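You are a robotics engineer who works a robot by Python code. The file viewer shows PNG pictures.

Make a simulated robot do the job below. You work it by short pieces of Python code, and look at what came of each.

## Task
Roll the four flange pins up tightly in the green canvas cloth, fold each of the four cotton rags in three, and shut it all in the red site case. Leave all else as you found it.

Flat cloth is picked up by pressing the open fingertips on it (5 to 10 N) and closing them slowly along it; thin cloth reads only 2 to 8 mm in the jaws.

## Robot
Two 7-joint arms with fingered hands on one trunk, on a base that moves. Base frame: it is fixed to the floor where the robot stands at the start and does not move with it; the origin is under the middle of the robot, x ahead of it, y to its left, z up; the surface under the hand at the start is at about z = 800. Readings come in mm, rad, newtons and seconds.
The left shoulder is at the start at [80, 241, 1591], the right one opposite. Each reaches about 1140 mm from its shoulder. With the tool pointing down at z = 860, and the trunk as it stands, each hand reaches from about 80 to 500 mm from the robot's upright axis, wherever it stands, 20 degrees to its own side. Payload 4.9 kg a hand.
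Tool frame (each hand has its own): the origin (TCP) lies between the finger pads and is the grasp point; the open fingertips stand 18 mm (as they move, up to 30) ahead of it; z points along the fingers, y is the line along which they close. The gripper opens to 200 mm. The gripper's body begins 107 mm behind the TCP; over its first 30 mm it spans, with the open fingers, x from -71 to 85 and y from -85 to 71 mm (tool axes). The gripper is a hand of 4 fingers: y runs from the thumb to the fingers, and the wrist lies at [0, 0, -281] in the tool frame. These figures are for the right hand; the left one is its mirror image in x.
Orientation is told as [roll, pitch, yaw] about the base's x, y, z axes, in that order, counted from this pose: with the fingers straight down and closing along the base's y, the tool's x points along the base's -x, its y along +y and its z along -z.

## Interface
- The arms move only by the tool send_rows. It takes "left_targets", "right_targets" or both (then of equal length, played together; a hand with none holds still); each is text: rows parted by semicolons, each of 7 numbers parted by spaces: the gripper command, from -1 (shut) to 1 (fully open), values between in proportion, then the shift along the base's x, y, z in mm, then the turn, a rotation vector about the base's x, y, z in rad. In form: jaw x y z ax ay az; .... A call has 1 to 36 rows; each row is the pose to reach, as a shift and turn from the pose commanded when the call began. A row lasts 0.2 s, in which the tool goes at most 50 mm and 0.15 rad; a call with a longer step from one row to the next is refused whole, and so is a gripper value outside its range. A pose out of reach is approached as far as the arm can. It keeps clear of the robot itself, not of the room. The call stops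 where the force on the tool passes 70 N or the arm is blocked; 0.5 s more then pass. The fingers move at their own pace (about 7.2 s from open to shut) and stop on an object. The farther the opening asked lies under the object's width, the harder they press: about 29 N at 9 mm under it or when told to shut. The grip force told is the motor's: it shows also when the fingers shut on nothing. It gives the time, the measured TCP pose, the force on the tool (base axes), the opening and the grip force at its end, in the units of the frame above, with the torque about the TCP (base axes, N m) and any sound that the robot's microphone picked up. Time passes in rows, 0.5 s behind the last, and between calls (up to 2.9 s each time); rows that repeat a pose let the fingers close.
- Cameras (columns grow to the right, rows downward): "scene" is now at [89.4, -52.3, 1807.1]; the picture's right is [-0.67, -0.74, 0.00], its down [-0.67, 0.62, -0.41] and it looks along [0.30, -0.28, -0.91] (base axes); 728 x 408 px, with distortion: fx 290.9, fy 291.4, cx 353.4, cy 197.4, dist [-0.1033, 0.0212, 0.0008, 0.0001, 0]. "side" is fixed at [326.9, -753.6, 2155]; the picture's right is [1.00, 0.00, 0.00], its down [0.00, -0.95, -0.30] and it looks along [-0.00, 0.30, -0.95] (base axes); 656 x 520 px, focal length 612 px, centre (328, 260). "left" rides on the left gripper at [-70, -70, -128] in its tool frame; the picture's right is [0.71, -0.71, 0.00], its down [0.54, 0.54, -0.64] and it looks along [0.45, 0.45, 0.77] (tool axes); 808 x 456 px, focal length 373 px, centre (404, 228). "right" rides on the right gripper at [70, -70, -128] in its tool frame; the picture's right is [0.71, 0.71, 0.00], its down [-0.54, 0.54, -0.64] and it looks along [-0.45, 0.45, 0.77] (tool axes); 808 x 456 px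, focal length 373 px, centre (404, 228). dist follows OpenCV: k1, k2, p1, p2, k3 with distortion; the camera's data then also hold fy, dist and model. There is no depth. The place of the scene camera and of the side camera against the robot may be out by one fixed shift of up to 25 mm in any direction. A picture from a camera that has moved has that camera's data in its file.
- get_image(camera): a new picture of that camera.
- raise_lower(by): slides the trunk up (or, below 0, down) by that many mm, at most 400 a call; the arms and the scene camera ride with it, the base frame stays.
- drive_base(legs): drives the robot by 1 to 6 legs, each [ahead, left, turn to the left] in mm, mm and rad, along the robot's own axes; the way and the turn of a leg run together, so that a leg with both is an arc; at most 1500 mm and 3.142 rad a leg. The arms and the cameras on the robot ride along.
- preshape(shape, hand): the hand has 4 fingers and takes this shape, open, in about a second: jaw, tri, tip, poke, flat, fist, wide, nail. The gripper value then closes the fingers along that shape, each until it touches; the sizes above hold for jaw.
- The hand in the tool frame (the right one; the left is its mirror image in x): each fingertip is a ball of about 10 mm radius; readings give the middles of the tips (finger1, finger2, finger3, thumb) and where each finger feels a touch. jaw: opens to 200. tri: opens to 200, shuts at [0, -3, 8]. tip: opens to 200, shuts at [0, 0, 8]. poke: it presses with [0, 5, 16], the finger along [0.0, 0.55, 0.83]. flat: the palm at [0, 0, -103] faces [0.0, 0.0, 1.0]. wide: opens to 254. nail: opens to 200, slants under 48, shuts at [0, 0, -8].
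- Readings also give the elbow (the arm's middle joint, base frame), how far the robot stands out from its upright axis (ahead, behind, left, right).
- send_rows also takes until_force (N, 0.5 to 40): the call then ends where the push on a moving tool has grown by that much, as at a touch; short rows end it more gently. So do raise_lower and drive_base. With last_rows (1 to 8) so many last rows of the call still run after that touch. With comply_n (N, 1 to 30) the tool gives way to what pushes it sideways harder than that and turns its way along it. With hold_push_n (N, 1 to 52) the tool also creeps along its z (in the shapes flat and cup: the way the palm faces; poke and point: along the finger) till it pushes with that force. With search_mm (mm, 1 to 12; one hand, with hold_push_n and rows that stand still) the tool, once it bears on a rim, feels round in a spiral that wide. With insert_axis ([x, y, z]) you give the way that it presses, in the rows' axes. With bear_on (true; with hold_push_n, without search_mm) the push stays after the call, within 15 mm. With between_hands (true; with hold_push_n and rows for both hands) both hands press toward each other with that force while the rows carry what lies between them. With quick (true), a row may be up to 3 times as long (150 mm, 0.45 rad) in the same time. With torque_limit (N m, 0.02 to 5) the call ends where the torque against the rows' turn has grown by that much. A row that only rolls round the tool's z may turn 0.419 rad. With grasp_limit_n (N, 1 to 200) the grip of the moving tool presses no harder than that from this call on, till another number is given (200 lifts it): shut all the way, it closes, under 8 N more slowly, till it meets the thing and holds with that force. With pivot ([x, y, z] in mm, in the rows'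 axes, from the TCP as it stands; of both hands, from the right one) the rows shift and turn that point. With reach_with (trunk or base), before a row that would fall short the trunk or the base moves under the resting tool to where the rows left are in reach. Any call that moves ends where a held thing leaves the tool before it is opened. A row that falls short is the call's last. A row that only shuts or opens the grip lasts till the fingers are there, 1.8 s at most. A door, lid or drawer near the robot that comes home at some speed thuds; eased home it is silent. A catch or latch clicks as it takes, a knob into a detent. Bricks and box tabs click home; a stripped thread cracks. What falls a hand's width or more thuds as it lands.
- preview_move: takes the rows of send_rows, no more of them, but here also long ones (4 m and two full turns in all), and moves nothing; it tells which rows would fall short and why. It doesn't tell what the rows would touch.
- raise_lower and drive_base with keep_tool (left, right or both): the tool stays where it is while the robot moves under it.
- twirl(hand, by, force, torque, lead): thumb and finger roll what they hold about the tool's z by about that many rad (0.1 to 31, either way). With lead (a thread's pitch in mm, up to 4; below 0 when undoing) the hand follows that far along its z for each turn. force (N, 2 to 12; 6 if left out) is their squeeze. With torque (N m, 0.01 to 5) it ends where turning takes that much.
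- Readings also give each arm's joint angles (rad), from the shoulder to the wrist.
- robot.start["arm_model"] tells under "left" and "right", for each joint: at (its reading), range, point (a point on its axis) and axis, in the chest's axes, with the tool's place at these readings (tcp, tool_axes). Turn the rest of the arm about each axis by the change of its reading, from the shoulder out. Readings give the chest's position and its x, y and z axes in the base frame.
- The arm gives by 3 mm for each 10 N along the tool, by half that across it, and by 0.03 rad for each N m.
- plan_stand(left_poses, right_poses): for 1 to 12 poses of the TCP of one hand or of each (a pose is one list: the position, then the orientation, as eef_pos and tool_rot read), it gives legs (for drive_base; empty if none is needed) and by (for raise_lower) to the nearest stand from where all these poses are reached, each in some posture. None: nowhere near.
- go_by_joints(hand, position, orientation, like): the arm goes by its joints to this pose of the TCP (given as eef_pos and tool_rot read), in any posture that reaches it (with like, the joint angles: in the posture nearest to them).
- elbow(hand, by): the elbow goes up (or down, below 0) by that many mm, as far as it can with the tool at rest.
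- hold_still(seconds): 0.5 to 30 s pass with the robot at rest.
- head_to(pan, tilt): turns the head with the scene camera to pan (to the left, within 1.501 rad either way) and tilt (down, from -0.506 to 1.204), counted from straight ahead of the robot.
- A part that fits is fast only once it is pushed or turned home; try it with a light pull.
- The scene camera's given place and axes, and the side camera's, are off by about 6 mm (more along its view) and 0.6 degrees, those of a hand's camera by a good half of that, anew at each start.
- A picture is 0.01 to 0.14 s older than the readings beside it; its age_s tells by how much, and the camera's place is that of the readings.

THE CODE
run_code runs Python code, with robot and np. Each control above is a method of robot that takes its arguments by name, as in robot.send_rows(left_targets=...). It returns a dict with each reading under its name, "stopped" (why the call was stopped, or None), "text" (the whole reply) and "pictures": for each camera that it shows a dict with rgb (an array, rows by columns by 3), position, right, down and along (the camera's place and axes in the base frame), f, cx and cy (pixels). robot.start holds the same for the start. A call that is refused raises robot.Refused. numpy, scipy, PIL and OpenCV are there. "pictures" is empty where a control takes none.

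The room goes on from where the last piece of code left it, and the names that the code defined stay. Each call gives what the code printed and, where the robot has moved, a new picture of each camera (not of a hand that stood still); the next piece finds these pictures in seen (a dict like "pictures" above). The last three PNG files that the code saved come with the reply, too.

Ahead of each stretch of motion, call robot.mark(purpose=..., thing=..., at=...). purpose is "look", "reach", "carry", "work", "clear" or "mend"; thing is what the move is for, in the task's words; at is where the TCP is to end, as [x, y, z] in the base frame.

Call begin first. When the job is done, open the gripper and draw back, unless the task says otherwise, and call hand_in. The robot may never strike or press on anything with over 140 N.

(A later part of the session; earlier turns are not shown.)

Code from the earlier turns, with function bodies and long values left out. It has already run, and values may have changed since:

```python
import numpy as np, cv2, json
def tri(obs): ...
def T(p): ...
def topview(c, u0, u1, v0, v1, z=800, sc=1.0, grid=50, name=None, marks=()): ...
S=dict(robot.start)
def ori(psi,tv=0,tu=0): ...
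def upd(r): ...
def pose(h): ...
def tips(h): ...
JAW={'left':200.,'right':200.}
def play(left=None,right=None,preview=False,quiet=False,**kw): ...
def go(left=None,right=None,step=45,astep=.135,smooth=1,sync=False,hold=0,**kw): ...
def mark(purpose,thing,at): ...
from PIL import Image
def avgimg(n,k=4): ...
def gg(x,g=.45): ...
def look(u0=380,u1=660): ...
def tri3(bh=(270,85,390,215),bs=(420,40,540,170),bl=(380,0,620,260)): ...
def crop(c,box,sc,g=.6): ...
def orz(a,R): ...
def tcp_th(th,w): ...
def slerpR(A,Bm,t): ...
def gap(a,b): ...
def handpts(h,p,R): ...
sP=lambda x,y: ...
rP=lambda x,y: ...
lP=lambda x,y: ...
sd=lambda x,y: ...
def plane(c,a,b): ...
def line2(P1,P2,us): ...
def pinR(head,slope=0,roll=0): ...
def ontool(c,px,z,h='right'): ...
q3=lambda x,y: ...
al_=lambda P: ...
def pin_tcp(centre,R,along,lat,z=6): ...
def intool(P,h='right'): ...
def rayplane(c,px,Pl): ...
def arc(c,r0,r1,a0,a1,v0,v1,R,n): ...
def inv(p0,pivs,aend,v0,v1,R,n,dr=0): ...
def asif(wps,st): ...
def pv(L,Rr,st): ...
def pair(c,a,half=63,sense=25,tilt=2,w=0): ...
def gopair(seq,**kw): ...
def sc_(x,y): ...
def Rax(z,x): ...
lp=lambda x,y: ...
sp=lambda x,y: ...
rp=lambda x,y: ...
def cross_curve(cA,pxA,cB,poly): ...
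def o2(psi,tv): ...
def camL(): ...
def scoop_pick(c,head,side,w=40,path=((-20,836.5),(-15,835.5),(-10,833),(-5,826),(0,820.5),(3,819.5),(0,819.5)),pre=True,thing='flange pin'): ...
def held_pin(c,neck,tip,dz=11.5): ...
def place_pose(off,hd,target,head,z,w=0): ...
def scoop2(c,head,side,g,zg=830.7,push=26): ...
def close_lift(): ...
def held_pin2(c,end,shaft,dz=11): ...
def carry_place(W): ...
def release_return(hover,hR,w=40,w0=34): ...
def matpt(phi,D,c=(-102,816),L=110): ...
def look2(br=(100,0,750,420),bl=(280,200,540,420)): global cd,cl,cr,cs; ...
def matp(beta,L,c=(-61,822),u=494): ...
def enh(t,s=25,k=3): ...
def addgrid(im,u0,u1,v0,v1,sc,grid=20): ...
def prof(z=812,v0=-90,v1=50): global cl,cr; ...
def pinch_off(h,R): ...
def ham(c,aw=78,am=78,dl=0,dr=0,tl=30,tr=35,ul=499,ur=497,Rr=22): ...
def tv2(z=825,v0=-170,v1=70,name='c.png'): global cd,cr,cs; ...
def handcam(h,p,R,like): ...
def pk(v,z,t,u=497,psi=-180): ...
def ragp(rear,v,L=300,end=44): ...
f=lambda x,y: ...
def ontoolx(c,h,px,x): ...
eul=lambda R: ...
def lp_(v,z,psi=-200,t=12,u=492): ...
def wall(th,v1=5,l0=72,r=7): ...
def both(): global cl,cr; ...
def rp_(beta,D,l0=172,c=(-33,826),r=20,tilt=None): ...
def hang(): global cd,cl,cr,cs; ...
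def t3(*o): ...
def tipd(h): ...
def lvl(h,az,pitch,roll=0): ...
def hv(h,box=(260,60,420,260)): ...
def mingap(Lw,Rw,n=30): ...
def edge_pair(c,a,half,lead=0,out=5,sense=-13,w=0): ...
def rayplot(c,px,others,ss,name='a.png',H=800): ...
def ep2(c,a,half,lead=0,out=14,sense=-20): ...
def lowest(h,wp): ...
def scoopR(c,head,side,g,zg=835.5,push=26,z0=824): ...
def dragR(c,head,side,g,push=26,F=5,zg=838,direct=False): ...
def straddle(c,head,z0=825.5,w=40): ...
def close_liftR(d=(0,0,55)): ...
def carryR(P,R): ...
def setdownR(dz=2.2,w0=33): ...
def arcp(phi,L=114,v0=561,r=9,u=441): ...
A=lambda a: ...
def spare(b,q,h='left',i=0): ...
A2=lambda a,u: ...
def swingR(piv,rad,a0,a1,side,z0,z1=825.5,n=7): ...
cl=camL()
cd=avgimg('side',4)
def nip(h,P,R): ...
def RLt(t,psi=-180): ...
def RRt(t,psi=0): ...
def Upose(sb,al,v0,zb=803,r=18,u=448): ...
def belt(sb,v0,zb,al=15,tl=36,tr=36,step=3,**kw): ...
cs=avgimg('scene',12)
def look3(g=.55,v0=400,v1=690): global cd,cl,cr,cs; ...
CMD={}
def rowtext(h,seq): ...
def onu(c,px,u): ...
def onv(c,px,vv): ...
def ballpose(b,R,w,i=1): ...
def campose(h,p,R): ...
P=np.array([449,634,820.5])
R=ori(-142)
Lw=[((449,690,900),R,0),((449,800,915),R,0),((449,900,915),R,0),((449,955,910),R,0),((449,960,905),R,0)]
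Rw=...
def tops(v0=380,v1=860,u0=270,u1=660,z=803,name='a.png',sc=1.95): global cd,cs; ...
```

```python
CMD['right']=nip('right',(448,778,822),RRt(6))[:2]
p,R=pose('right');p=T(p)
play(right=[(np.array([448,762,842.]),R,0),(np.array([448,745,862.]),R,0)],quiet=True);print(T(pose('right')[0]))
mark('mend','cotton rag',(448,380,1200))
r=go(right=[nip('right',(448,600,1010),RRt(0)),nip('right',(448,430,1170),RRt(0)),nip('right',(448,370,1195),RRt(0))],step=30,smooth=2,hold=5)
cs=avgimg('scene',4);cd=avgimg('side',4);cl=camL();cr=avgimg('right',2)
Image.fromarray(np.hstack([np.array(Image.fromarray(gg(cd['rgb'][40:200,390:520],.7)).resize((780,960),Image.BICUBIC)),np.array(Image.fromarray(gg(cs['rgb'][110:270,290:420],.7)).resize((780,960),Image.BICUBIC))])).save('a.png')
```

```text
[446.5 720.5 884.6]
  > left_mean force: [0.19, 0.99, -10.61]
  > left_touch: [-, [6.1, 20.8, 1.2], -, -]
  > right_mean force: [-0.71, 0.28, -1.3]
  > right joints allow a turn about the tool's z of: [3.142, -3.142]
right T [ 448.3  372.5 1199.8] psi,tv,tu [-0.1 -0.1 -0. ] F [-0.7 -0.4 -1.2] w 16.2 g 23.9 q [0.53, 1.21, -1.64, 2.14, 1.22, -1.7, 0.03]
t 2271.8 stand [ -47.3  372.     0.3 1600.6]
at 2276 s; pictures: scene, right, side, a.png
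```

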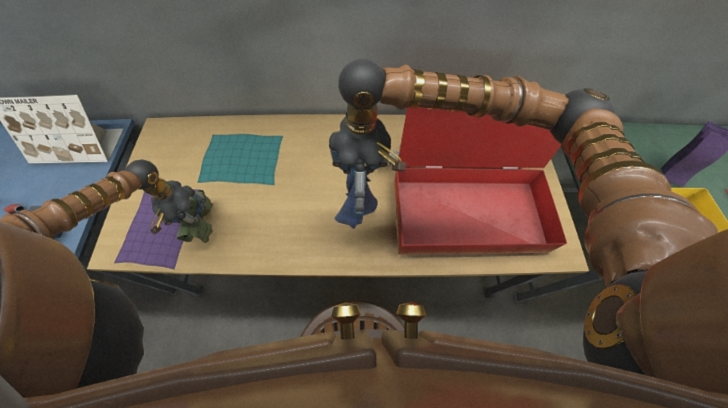

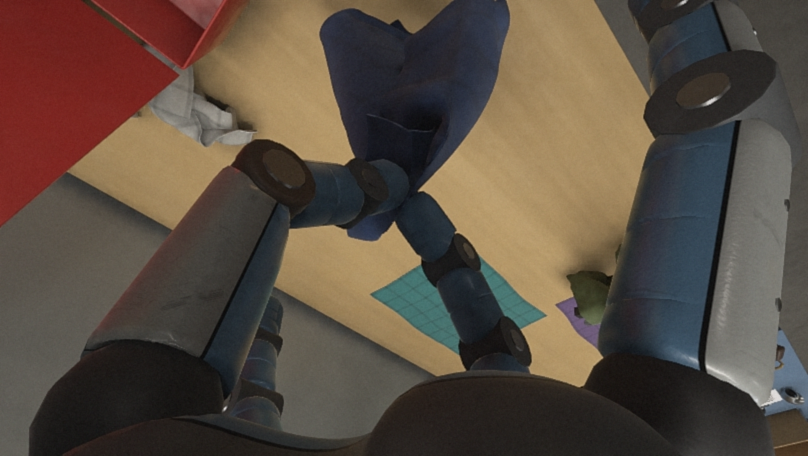

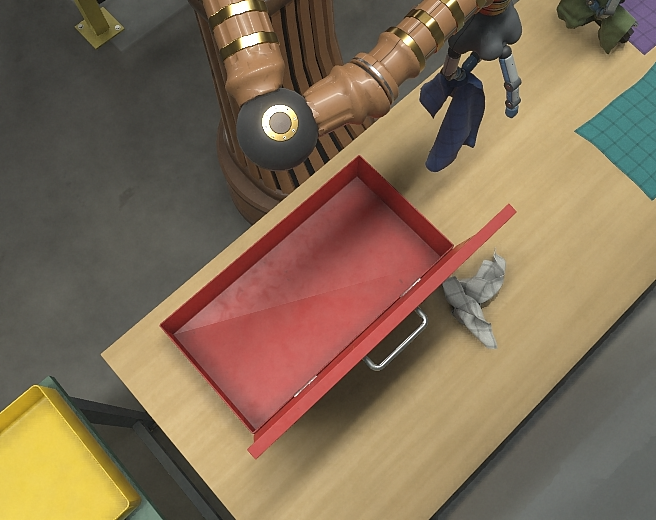

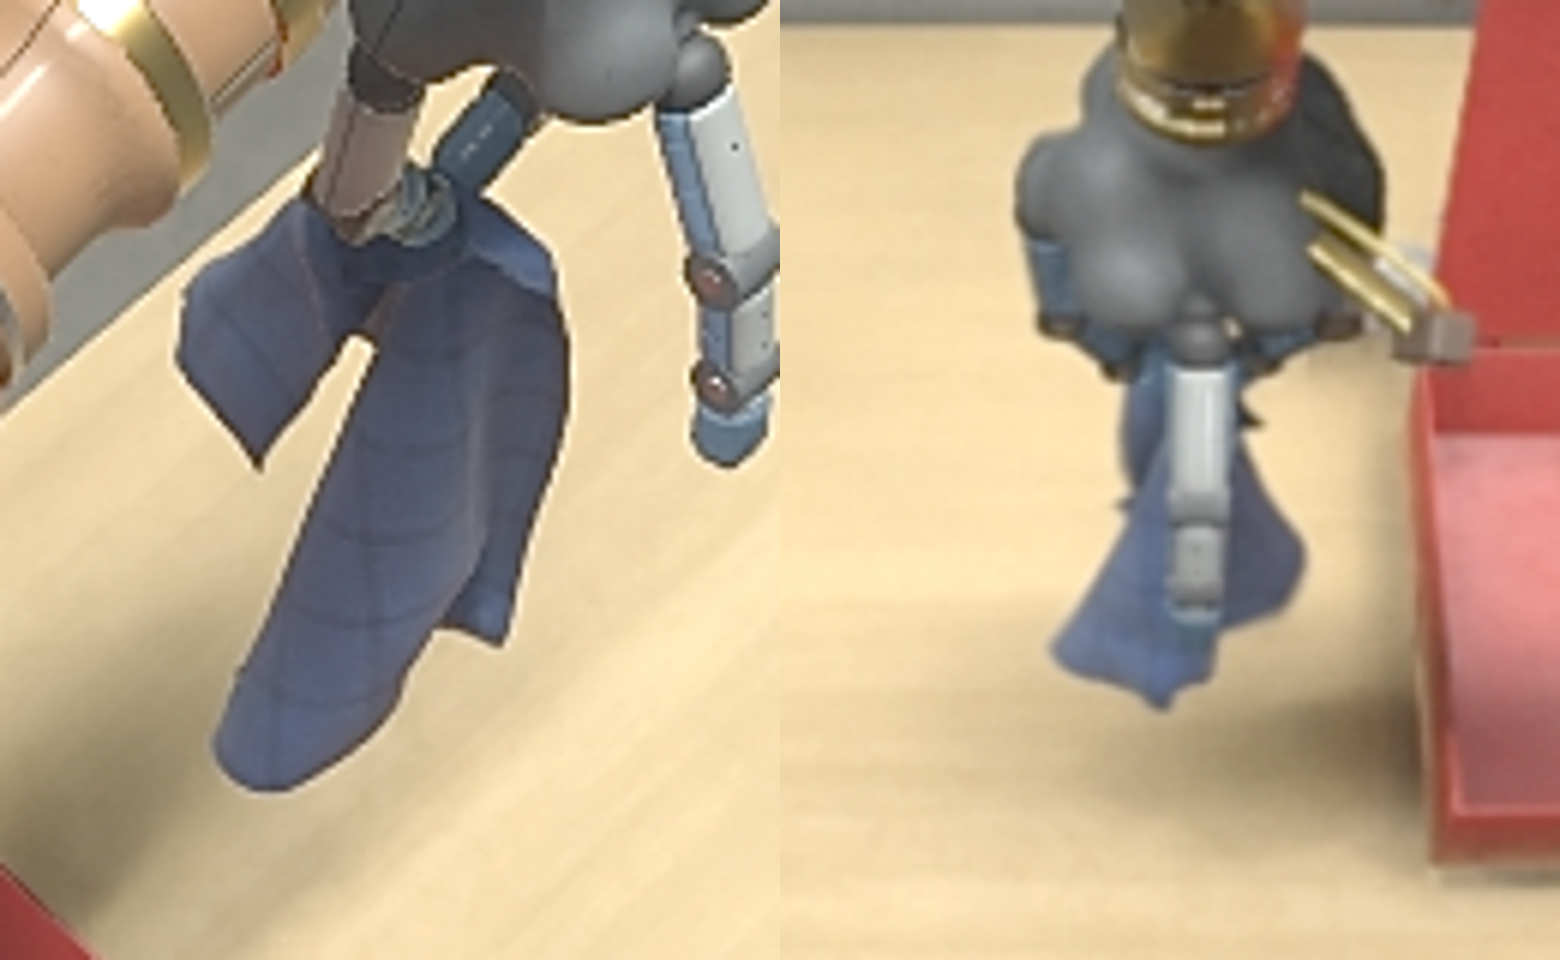

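```python
for vv in (350,375,400): print(onv(cd,(435,171.5),vv).round())
print(T(tri([(cd,(435,171.5)),(cs,(354,228))])[0]).round(),tri([(cd,(435,171.5)),(cs,(354,228))])[1])
for sgn in (1,-1):
    Rw=[nip('right',(448,372,1195),ori(sgn*90)),nip('right',(448,375,1170),ori(sgn*178)),nip('right',(448,560,990),ori(sgn*178,0,10)),nip('right',(448,745,825),ori(sgn*178,0,20))]
    go(right=Rw,preview=True)
Image.fromarray(gg(cl['rgb'],.6)).save('a.png')
```

```text
[479. 350. 845.]
[467. 375. 792.]
[456. 400. 739.]
[460. 384. 768.] [3.3, 3.3]
right hand would fall short: row 18, 19 (row 18: joint 7 at its end (1 is at the shoulder); short by 44.0 mm and 0.035 rad; another posture of the arm reaches the last pose; with reach_with the robot looks for a place from which the rows are in reach)
right fingertips at the last pose, as now bent (base frame): [[924.0, 96.0, 820.0], [843.0, 177.0, 823.0], [772.0, 269.0, 823.0], [855.0, 189.0, 826.0]]
every row is in reach
right fingertips at the last pose, as now bent (base frame): [[929.0, 101.0, 823.0], [843.0, 176.0, 823.0], [767.0, 264.0, 820.0], [855.0, 190.0, 826.0]]
at 2276 s; pictures: scene, side, a.png
```

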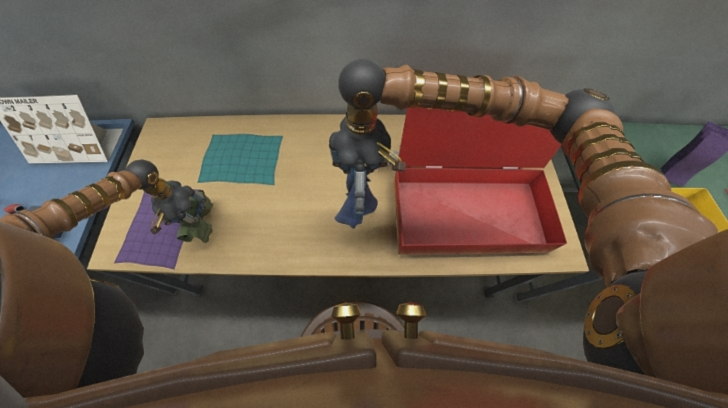

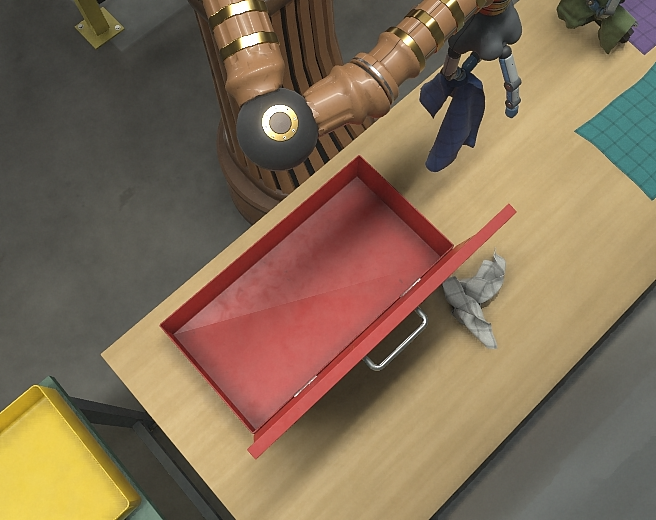

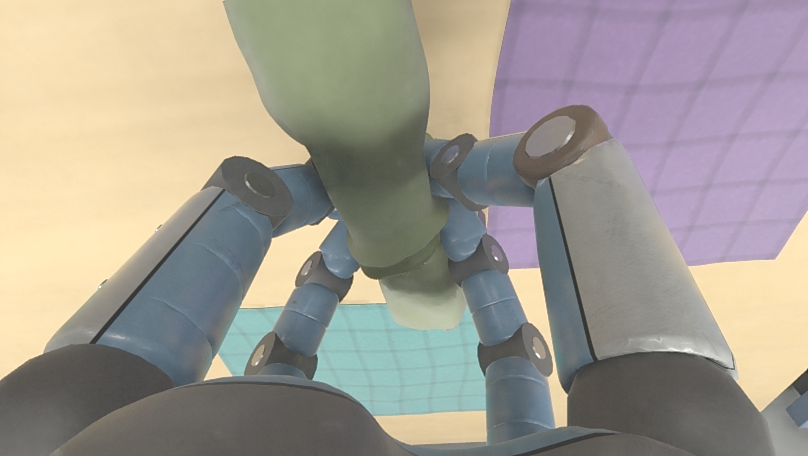

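```python
mark('mend','cotton rag',(448,755,830))
Rw=[nip('right',(448,350,1225),RRt(0)),nip('right',(448,300,1218),RRt(0))]
go(right=Rw,step=22,smooth=2,hold=3,quiet=True)
Rw=[nip('right',(448,335,1182),RRt(0)),nip('right',(448,425,1150),RRt(3)),nip('right',(448,575,1005),RRt(12)),nip('right',(448,760,824),RRt(22))]
r=go(right=Rw,step=20,smooth=1,hold=1)
tops(v0=340,v1=820)
```

```text
> left_touch: [-, [7.1, 20.6, 1.1], -, -]
  > right joints allow a turn about the tool's z of: [3.491, -2.618]
right T [448.2 761.5 827.3] psi,tv,tu [-0.1 -0.3 22.1] F [-1.  -1.   0.5] w 16.2 g 24.2 q [-0.47, 0.82, -1.42, 0.71, 1.08, -0.73, -0.38]
t 2285.9 stand [ -47.3  372.     0.3 1600.6]
at 2287 s; pictures: scene, right, side, a.png
```

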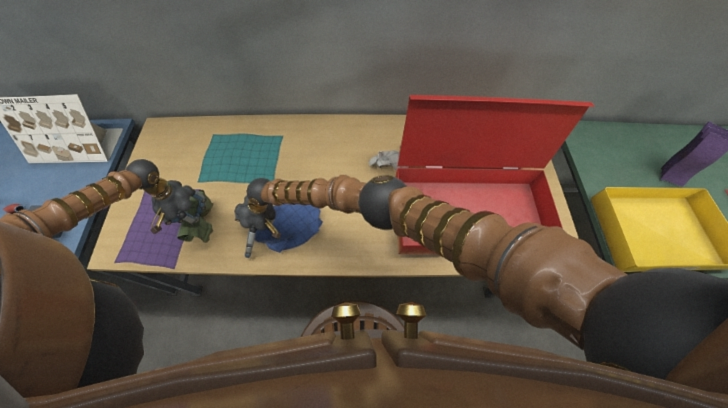

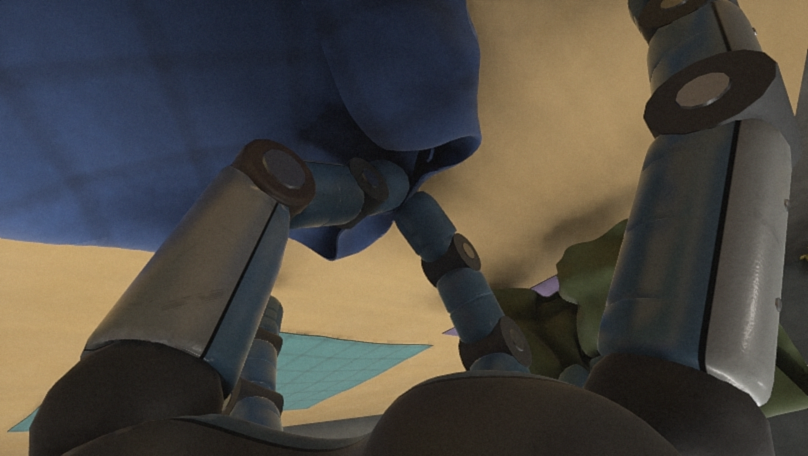

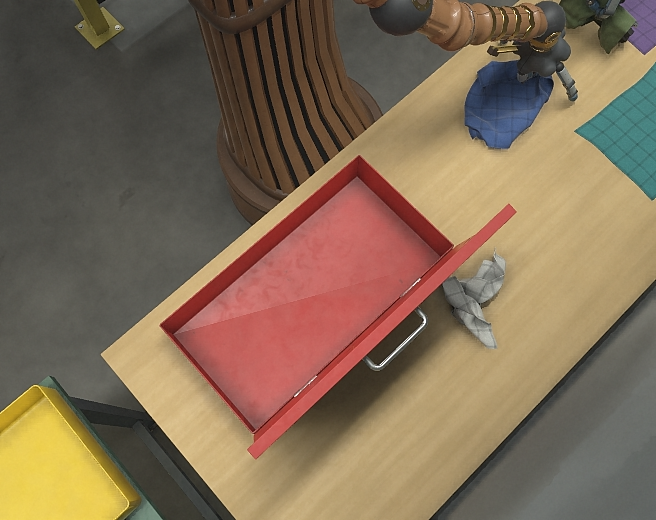

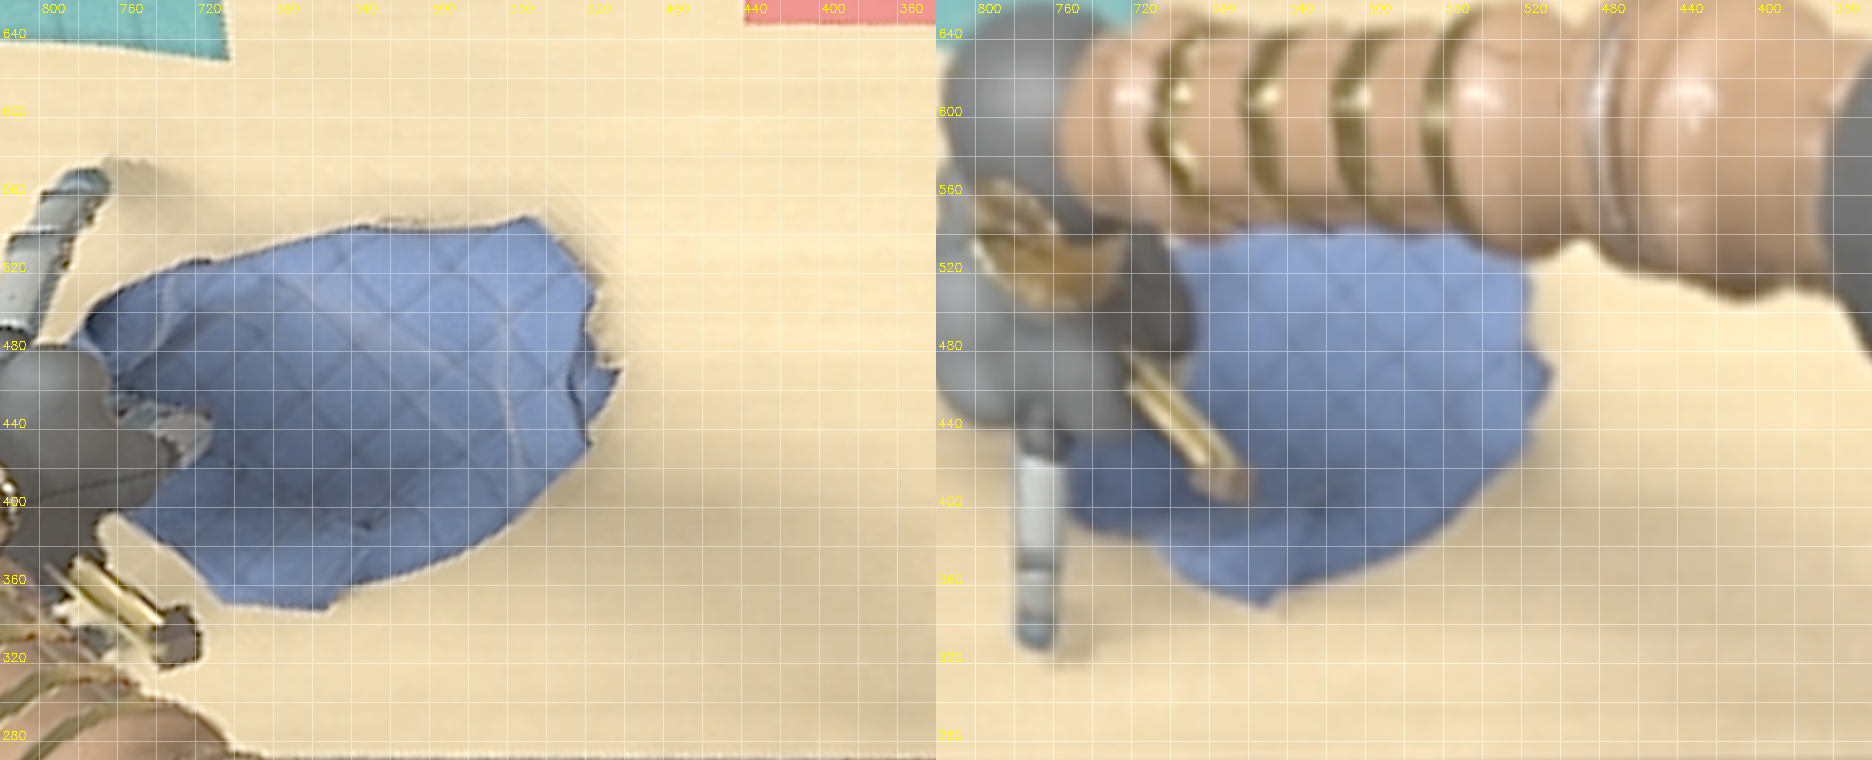

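```python
p,R=pose('right');p=T(p);mark('clear','cotton rag',(455,480,900))
play(right=[(p,R,24)]*4,quiet=True)
r=go(right=[(p+[0,-6,35],R,24),((452,640,900),RRt(14),20),((460,480,880),RRt(8),14)],step=24,smooth=2,hold=1)
tops(v0=440,v1=920)
cr=avgimg('right',3);Image.fromarray(gg(topview(cr,380,560,430,640,z=804,sc=4.5,grid=10),.55)).save('b.png')
Image.fromarray(np.hstack([np.array(Image.fromarray(gg(cd['rgb'][0:100,536:656],.7)).resize((960,800),Image.BICUBIC)),np.array(Image.fromarray(gg(cs['rgb'][160:260,130:250],.7)).resize((960,800),Image.BICUBIC))])).save('c.png')
```

```text
> left_touch: [-, [7.2, 21.2, 0.4], -, -]
  > right joints allow a turn about the tool's z of: [3.84, -3.142]
right T [459.7 478.9 880. ] psi,tv,tu [-0.   0.1  8. ] F [-0.7  0.4 -0.1] w 14.3 g 0.0 q [0.35, 0.85, -1.88, 1.52, 0.86, -1.16, -0.19]
t 2292.9 stand [ -47.3  372.     0.3 1601.2]
at 2293 s; pictures: scene, right, side, a.png, b.png, c.png
```

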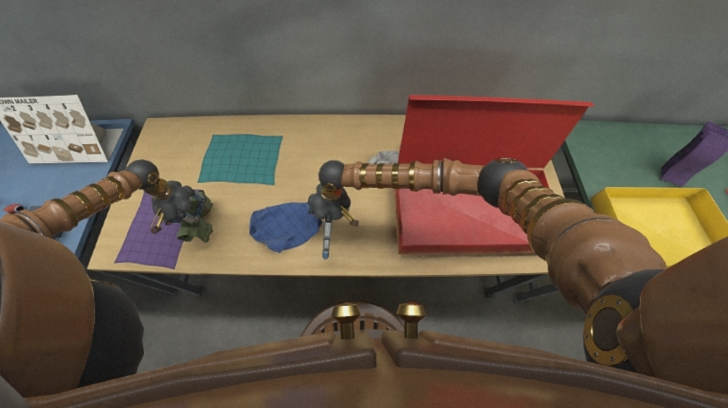

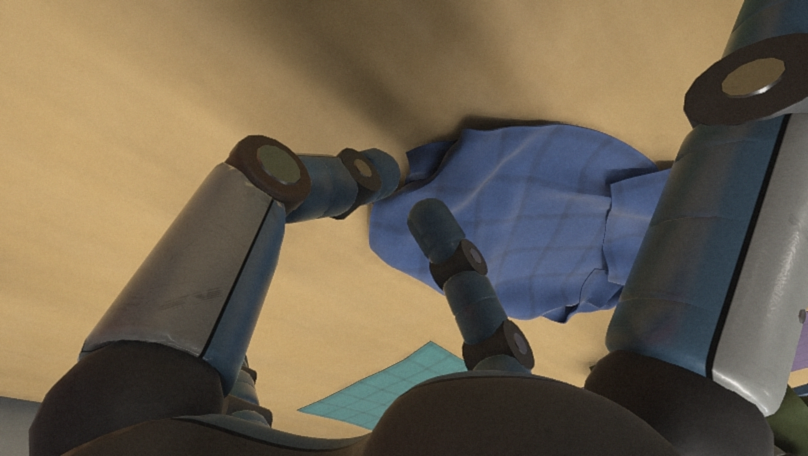

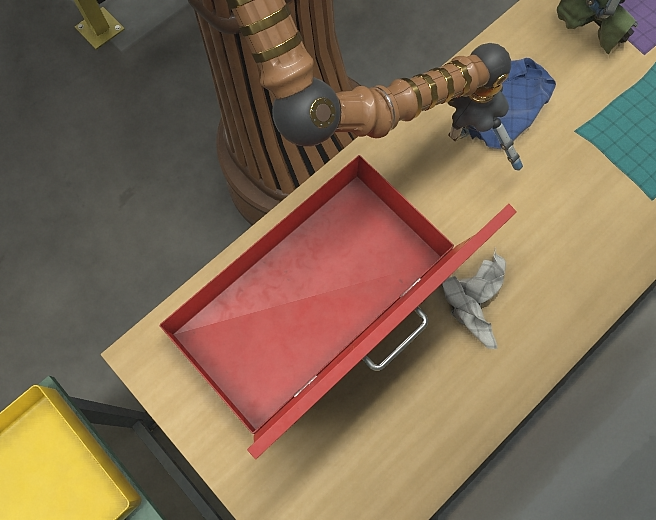

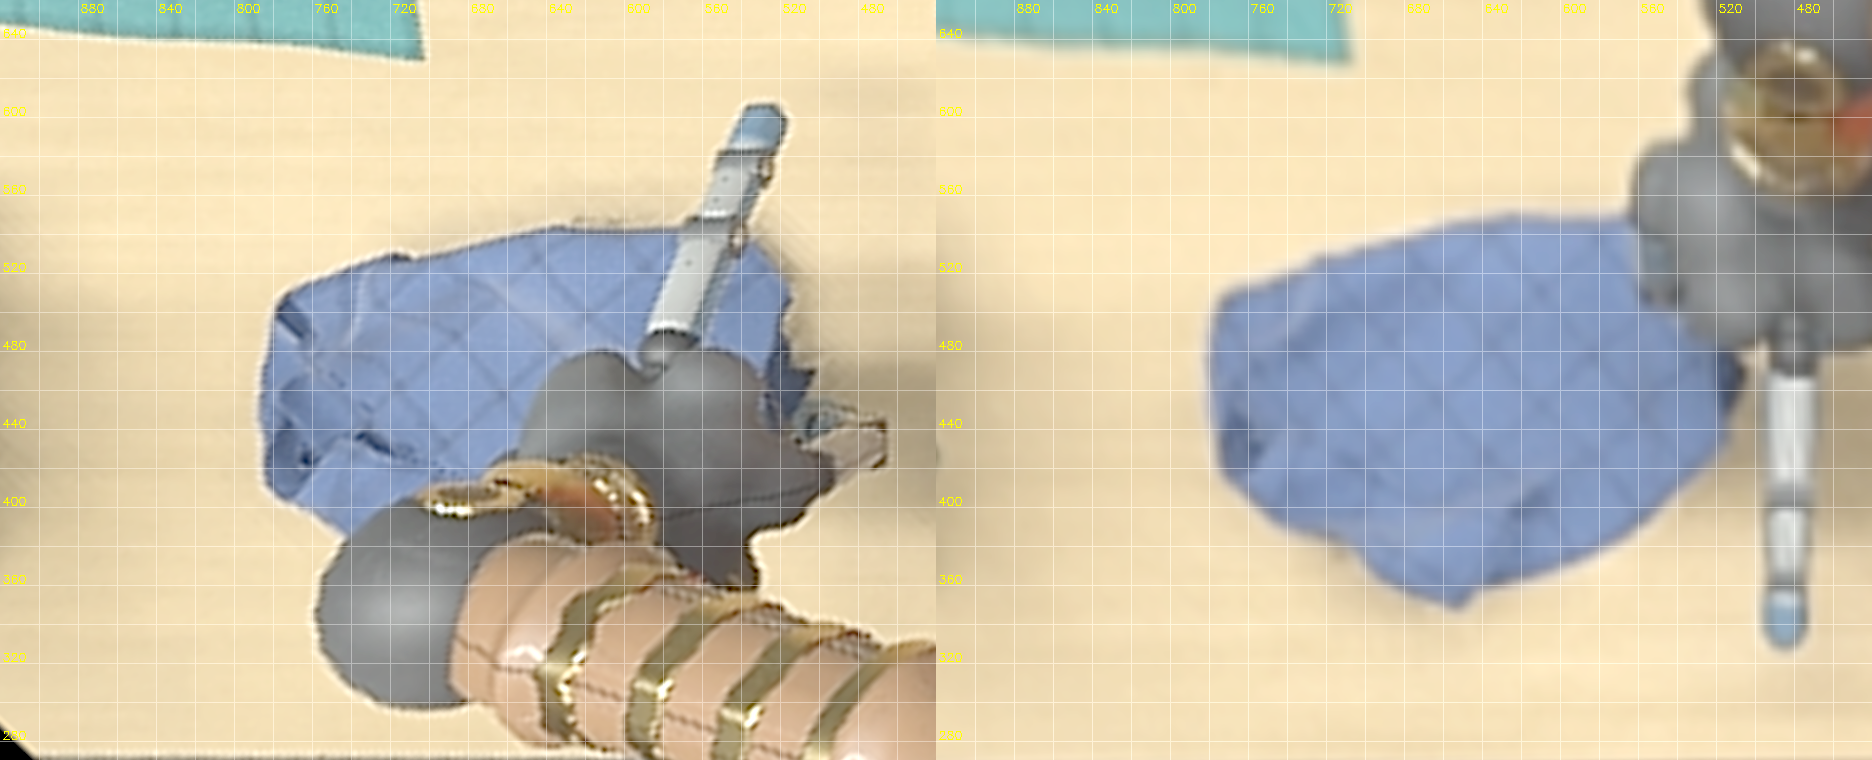

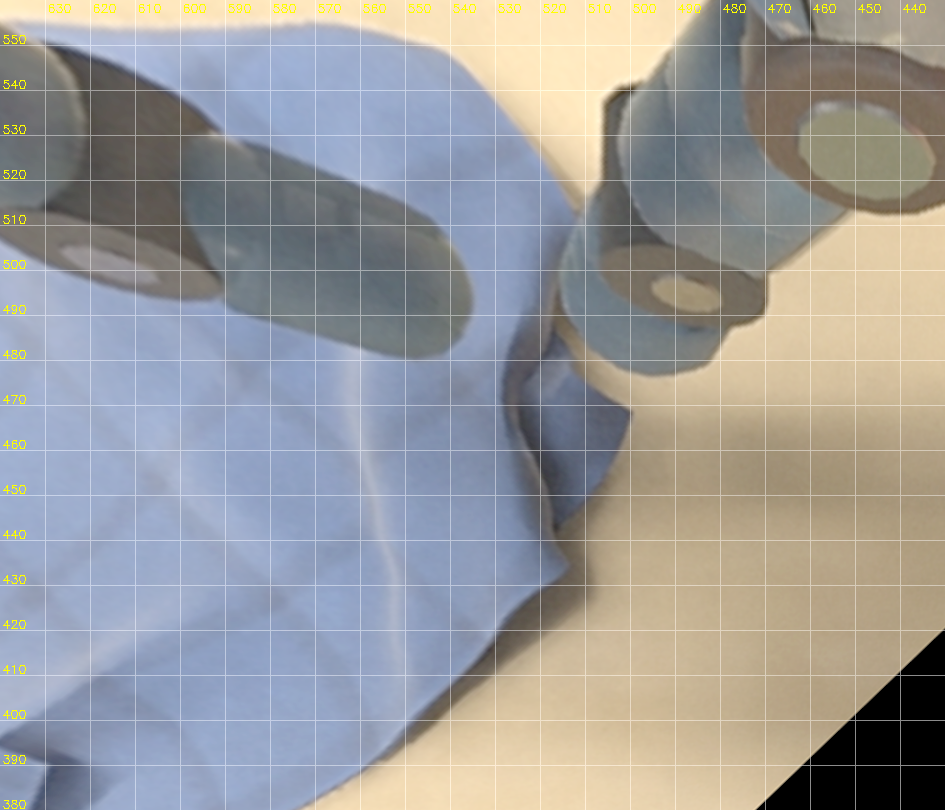

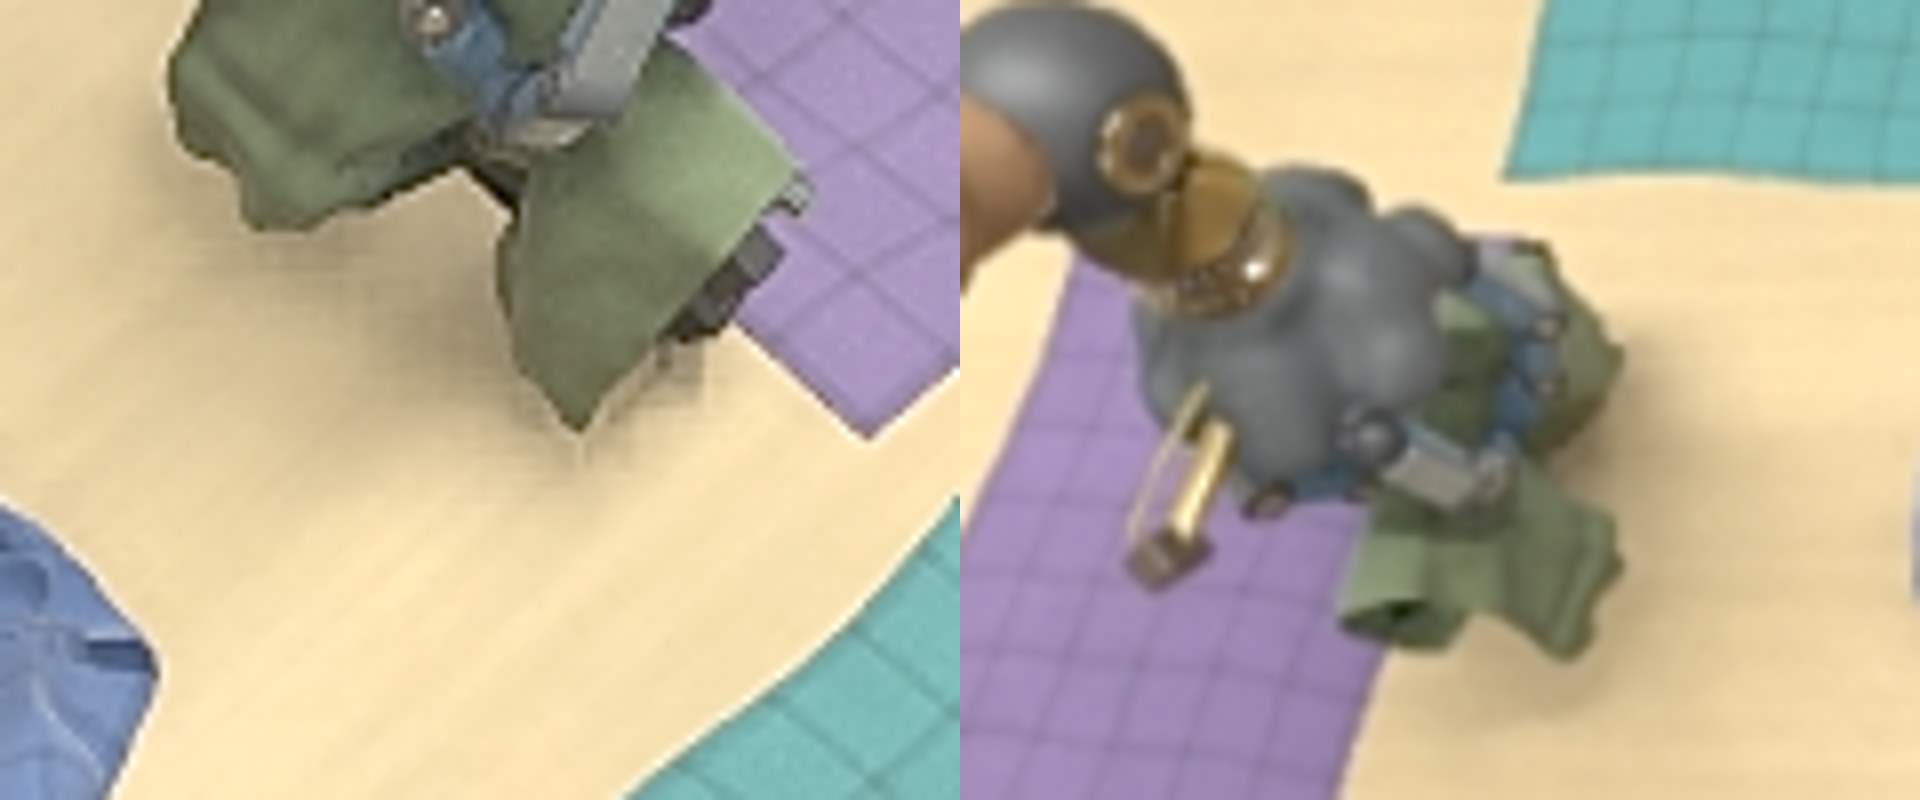

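```python
R=ori(-137);mark('mend','green canvas cloth',(449,728,828))
Lw=[((449,935,850),R,0),((449,880,836),R,0),((449,800,838),R,0),((449,735,836),R,0)]
r=go(left=Lw,step=12,smooth=1,hold=2)
print(tips('left'))
tops(v0=440,v1=920)
cr=avgimg('right',3);Image.fromarray(gg(cr['rgb'],.55)).resize((1616,912),Image.BICUBIC).save('b.png')
```

```text
> left_mean force: [2.32, 3.32, -2.91]
  > right_mean force: [-0.36, 1.01, 0.0]
  > left joints allow a turn about the tool's z of: [3.316, -3.665]
left T [448.9 735.  836.5] psi,tv,tu [-136.9   -0.     0.2] F [-0.8  3.9 -3.1] w 28.8 g 21.8 q [1.27, 1.0, -2.22, 1.65, 0.84, -1.09, -0.06]
t 2298.2 stand [ -47.3  372.     0.3 1600.7]
[[452.  732.  835.2]
 [461.2 722.2 833. ]
 [457.5 753.8 832.3]
 [438.1 746.9 834.2]]
at 2305 s; pictures: scene, left, side, a.png, b.png
```

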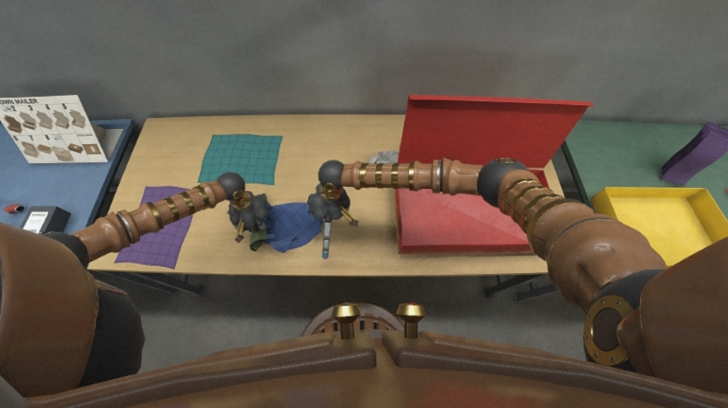

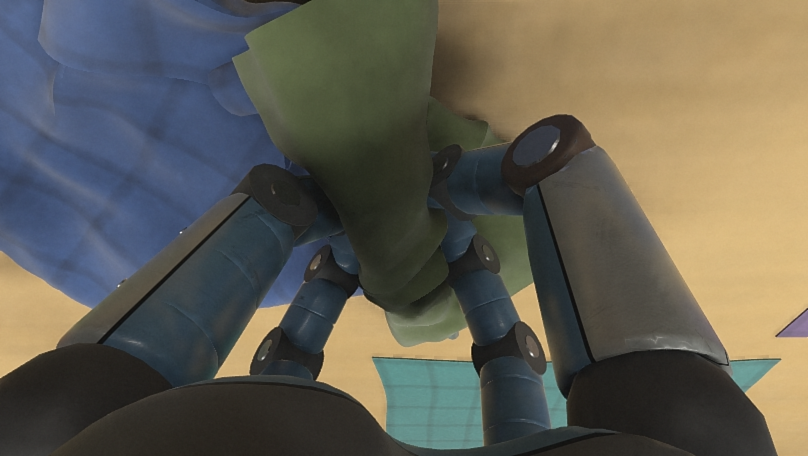

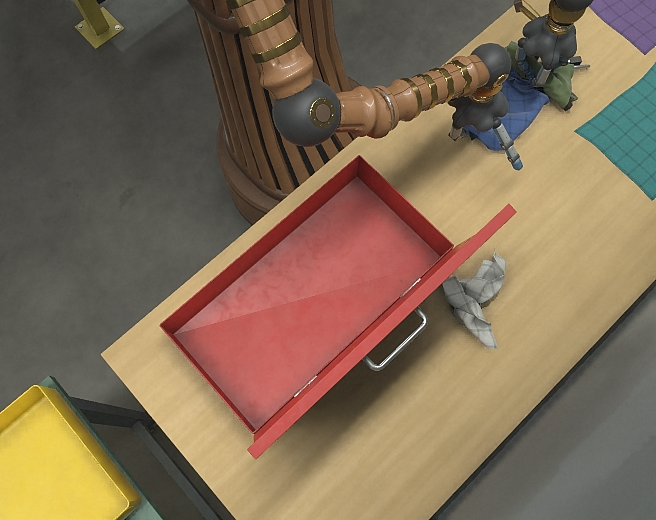

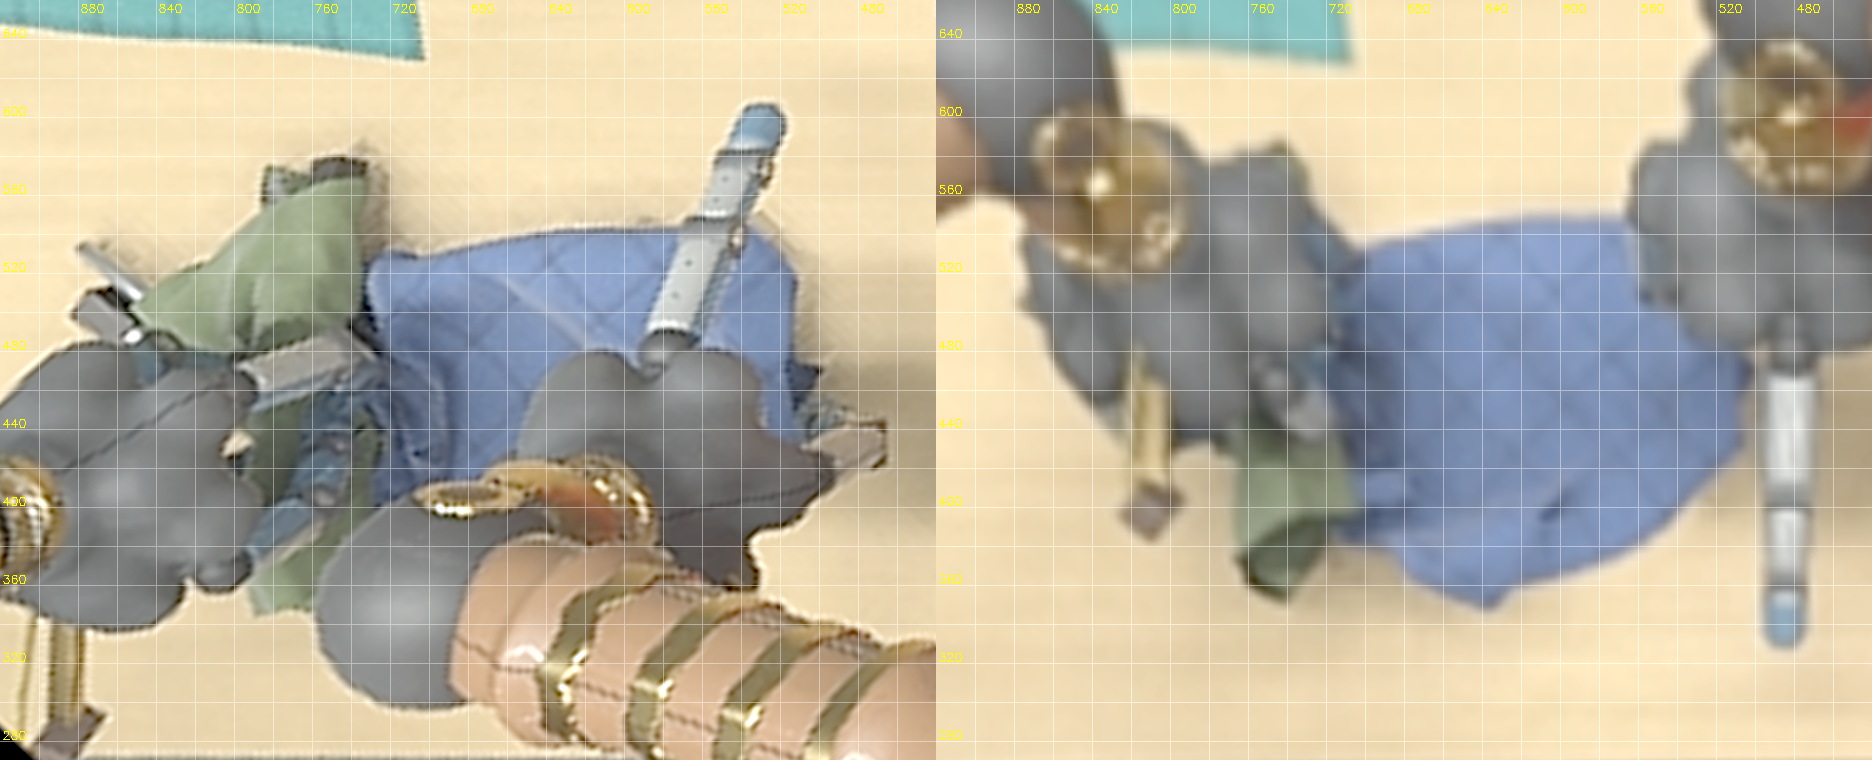

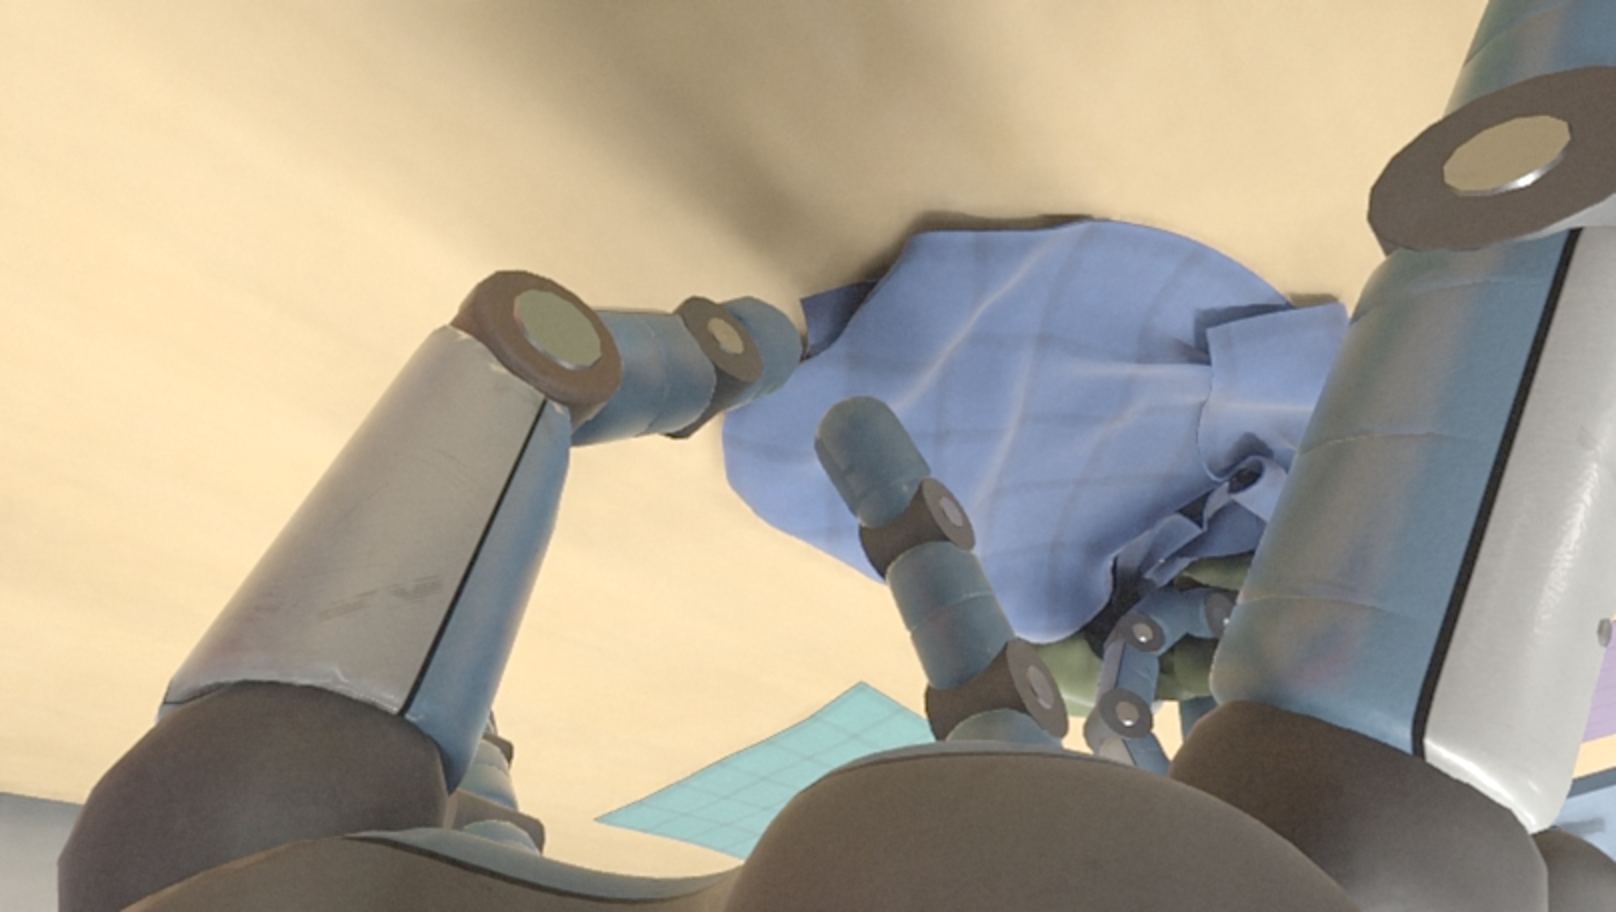

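```python
p,R=pose('left');p=T(p);mark('mend','green canvas cloth',(449,738,824))
go(left=[((449,738,824),R,0)],step=4,smooth=0,quiet=True);print(T(S['left_force']))
p=np.array([449,738,824.])
play(left=[(p,R,85)]*4,quiet=True);print(tips('left'))
mark('clear','green canvas cloth',(400,900,990))
r=go(left=[(p+[0,0,50],R,95),((430,800,950),R,110),((400,900,990),ori(-150),120)],step=22,smooth=1,hold=1)
tops(v0=560,v1=1040);cl=camL()
Image.fromarray(gg(topview(cl,300,620,640,960,z=808,sc=3,grid=20),.55)).save('b.png')
```

```text
[-2.3  2.  18.6]
[[407.  700.7 813.6]
 [479.1 706.8 812.1]
 [486.2 773.4 813.6]
 [411.9 779.4 813.4]]
  > left joints allow a turn about the tool's z of: [2.618, -3.84]
left T [399.8 899.  985.7] psi,tv,tu [-150.1   -0.4   -1.2] F [-0.5  1.4  0. ] w 119.1 g 0.0 q [1.55, 1.37, -2.21, 1.89, 1.14, -1.04, -0.53]
t 2312.6 stand [ -47.3  372.     0.3 1600.6]
at 2313 s; pictures: scene, left, side, a.png, b.png
```

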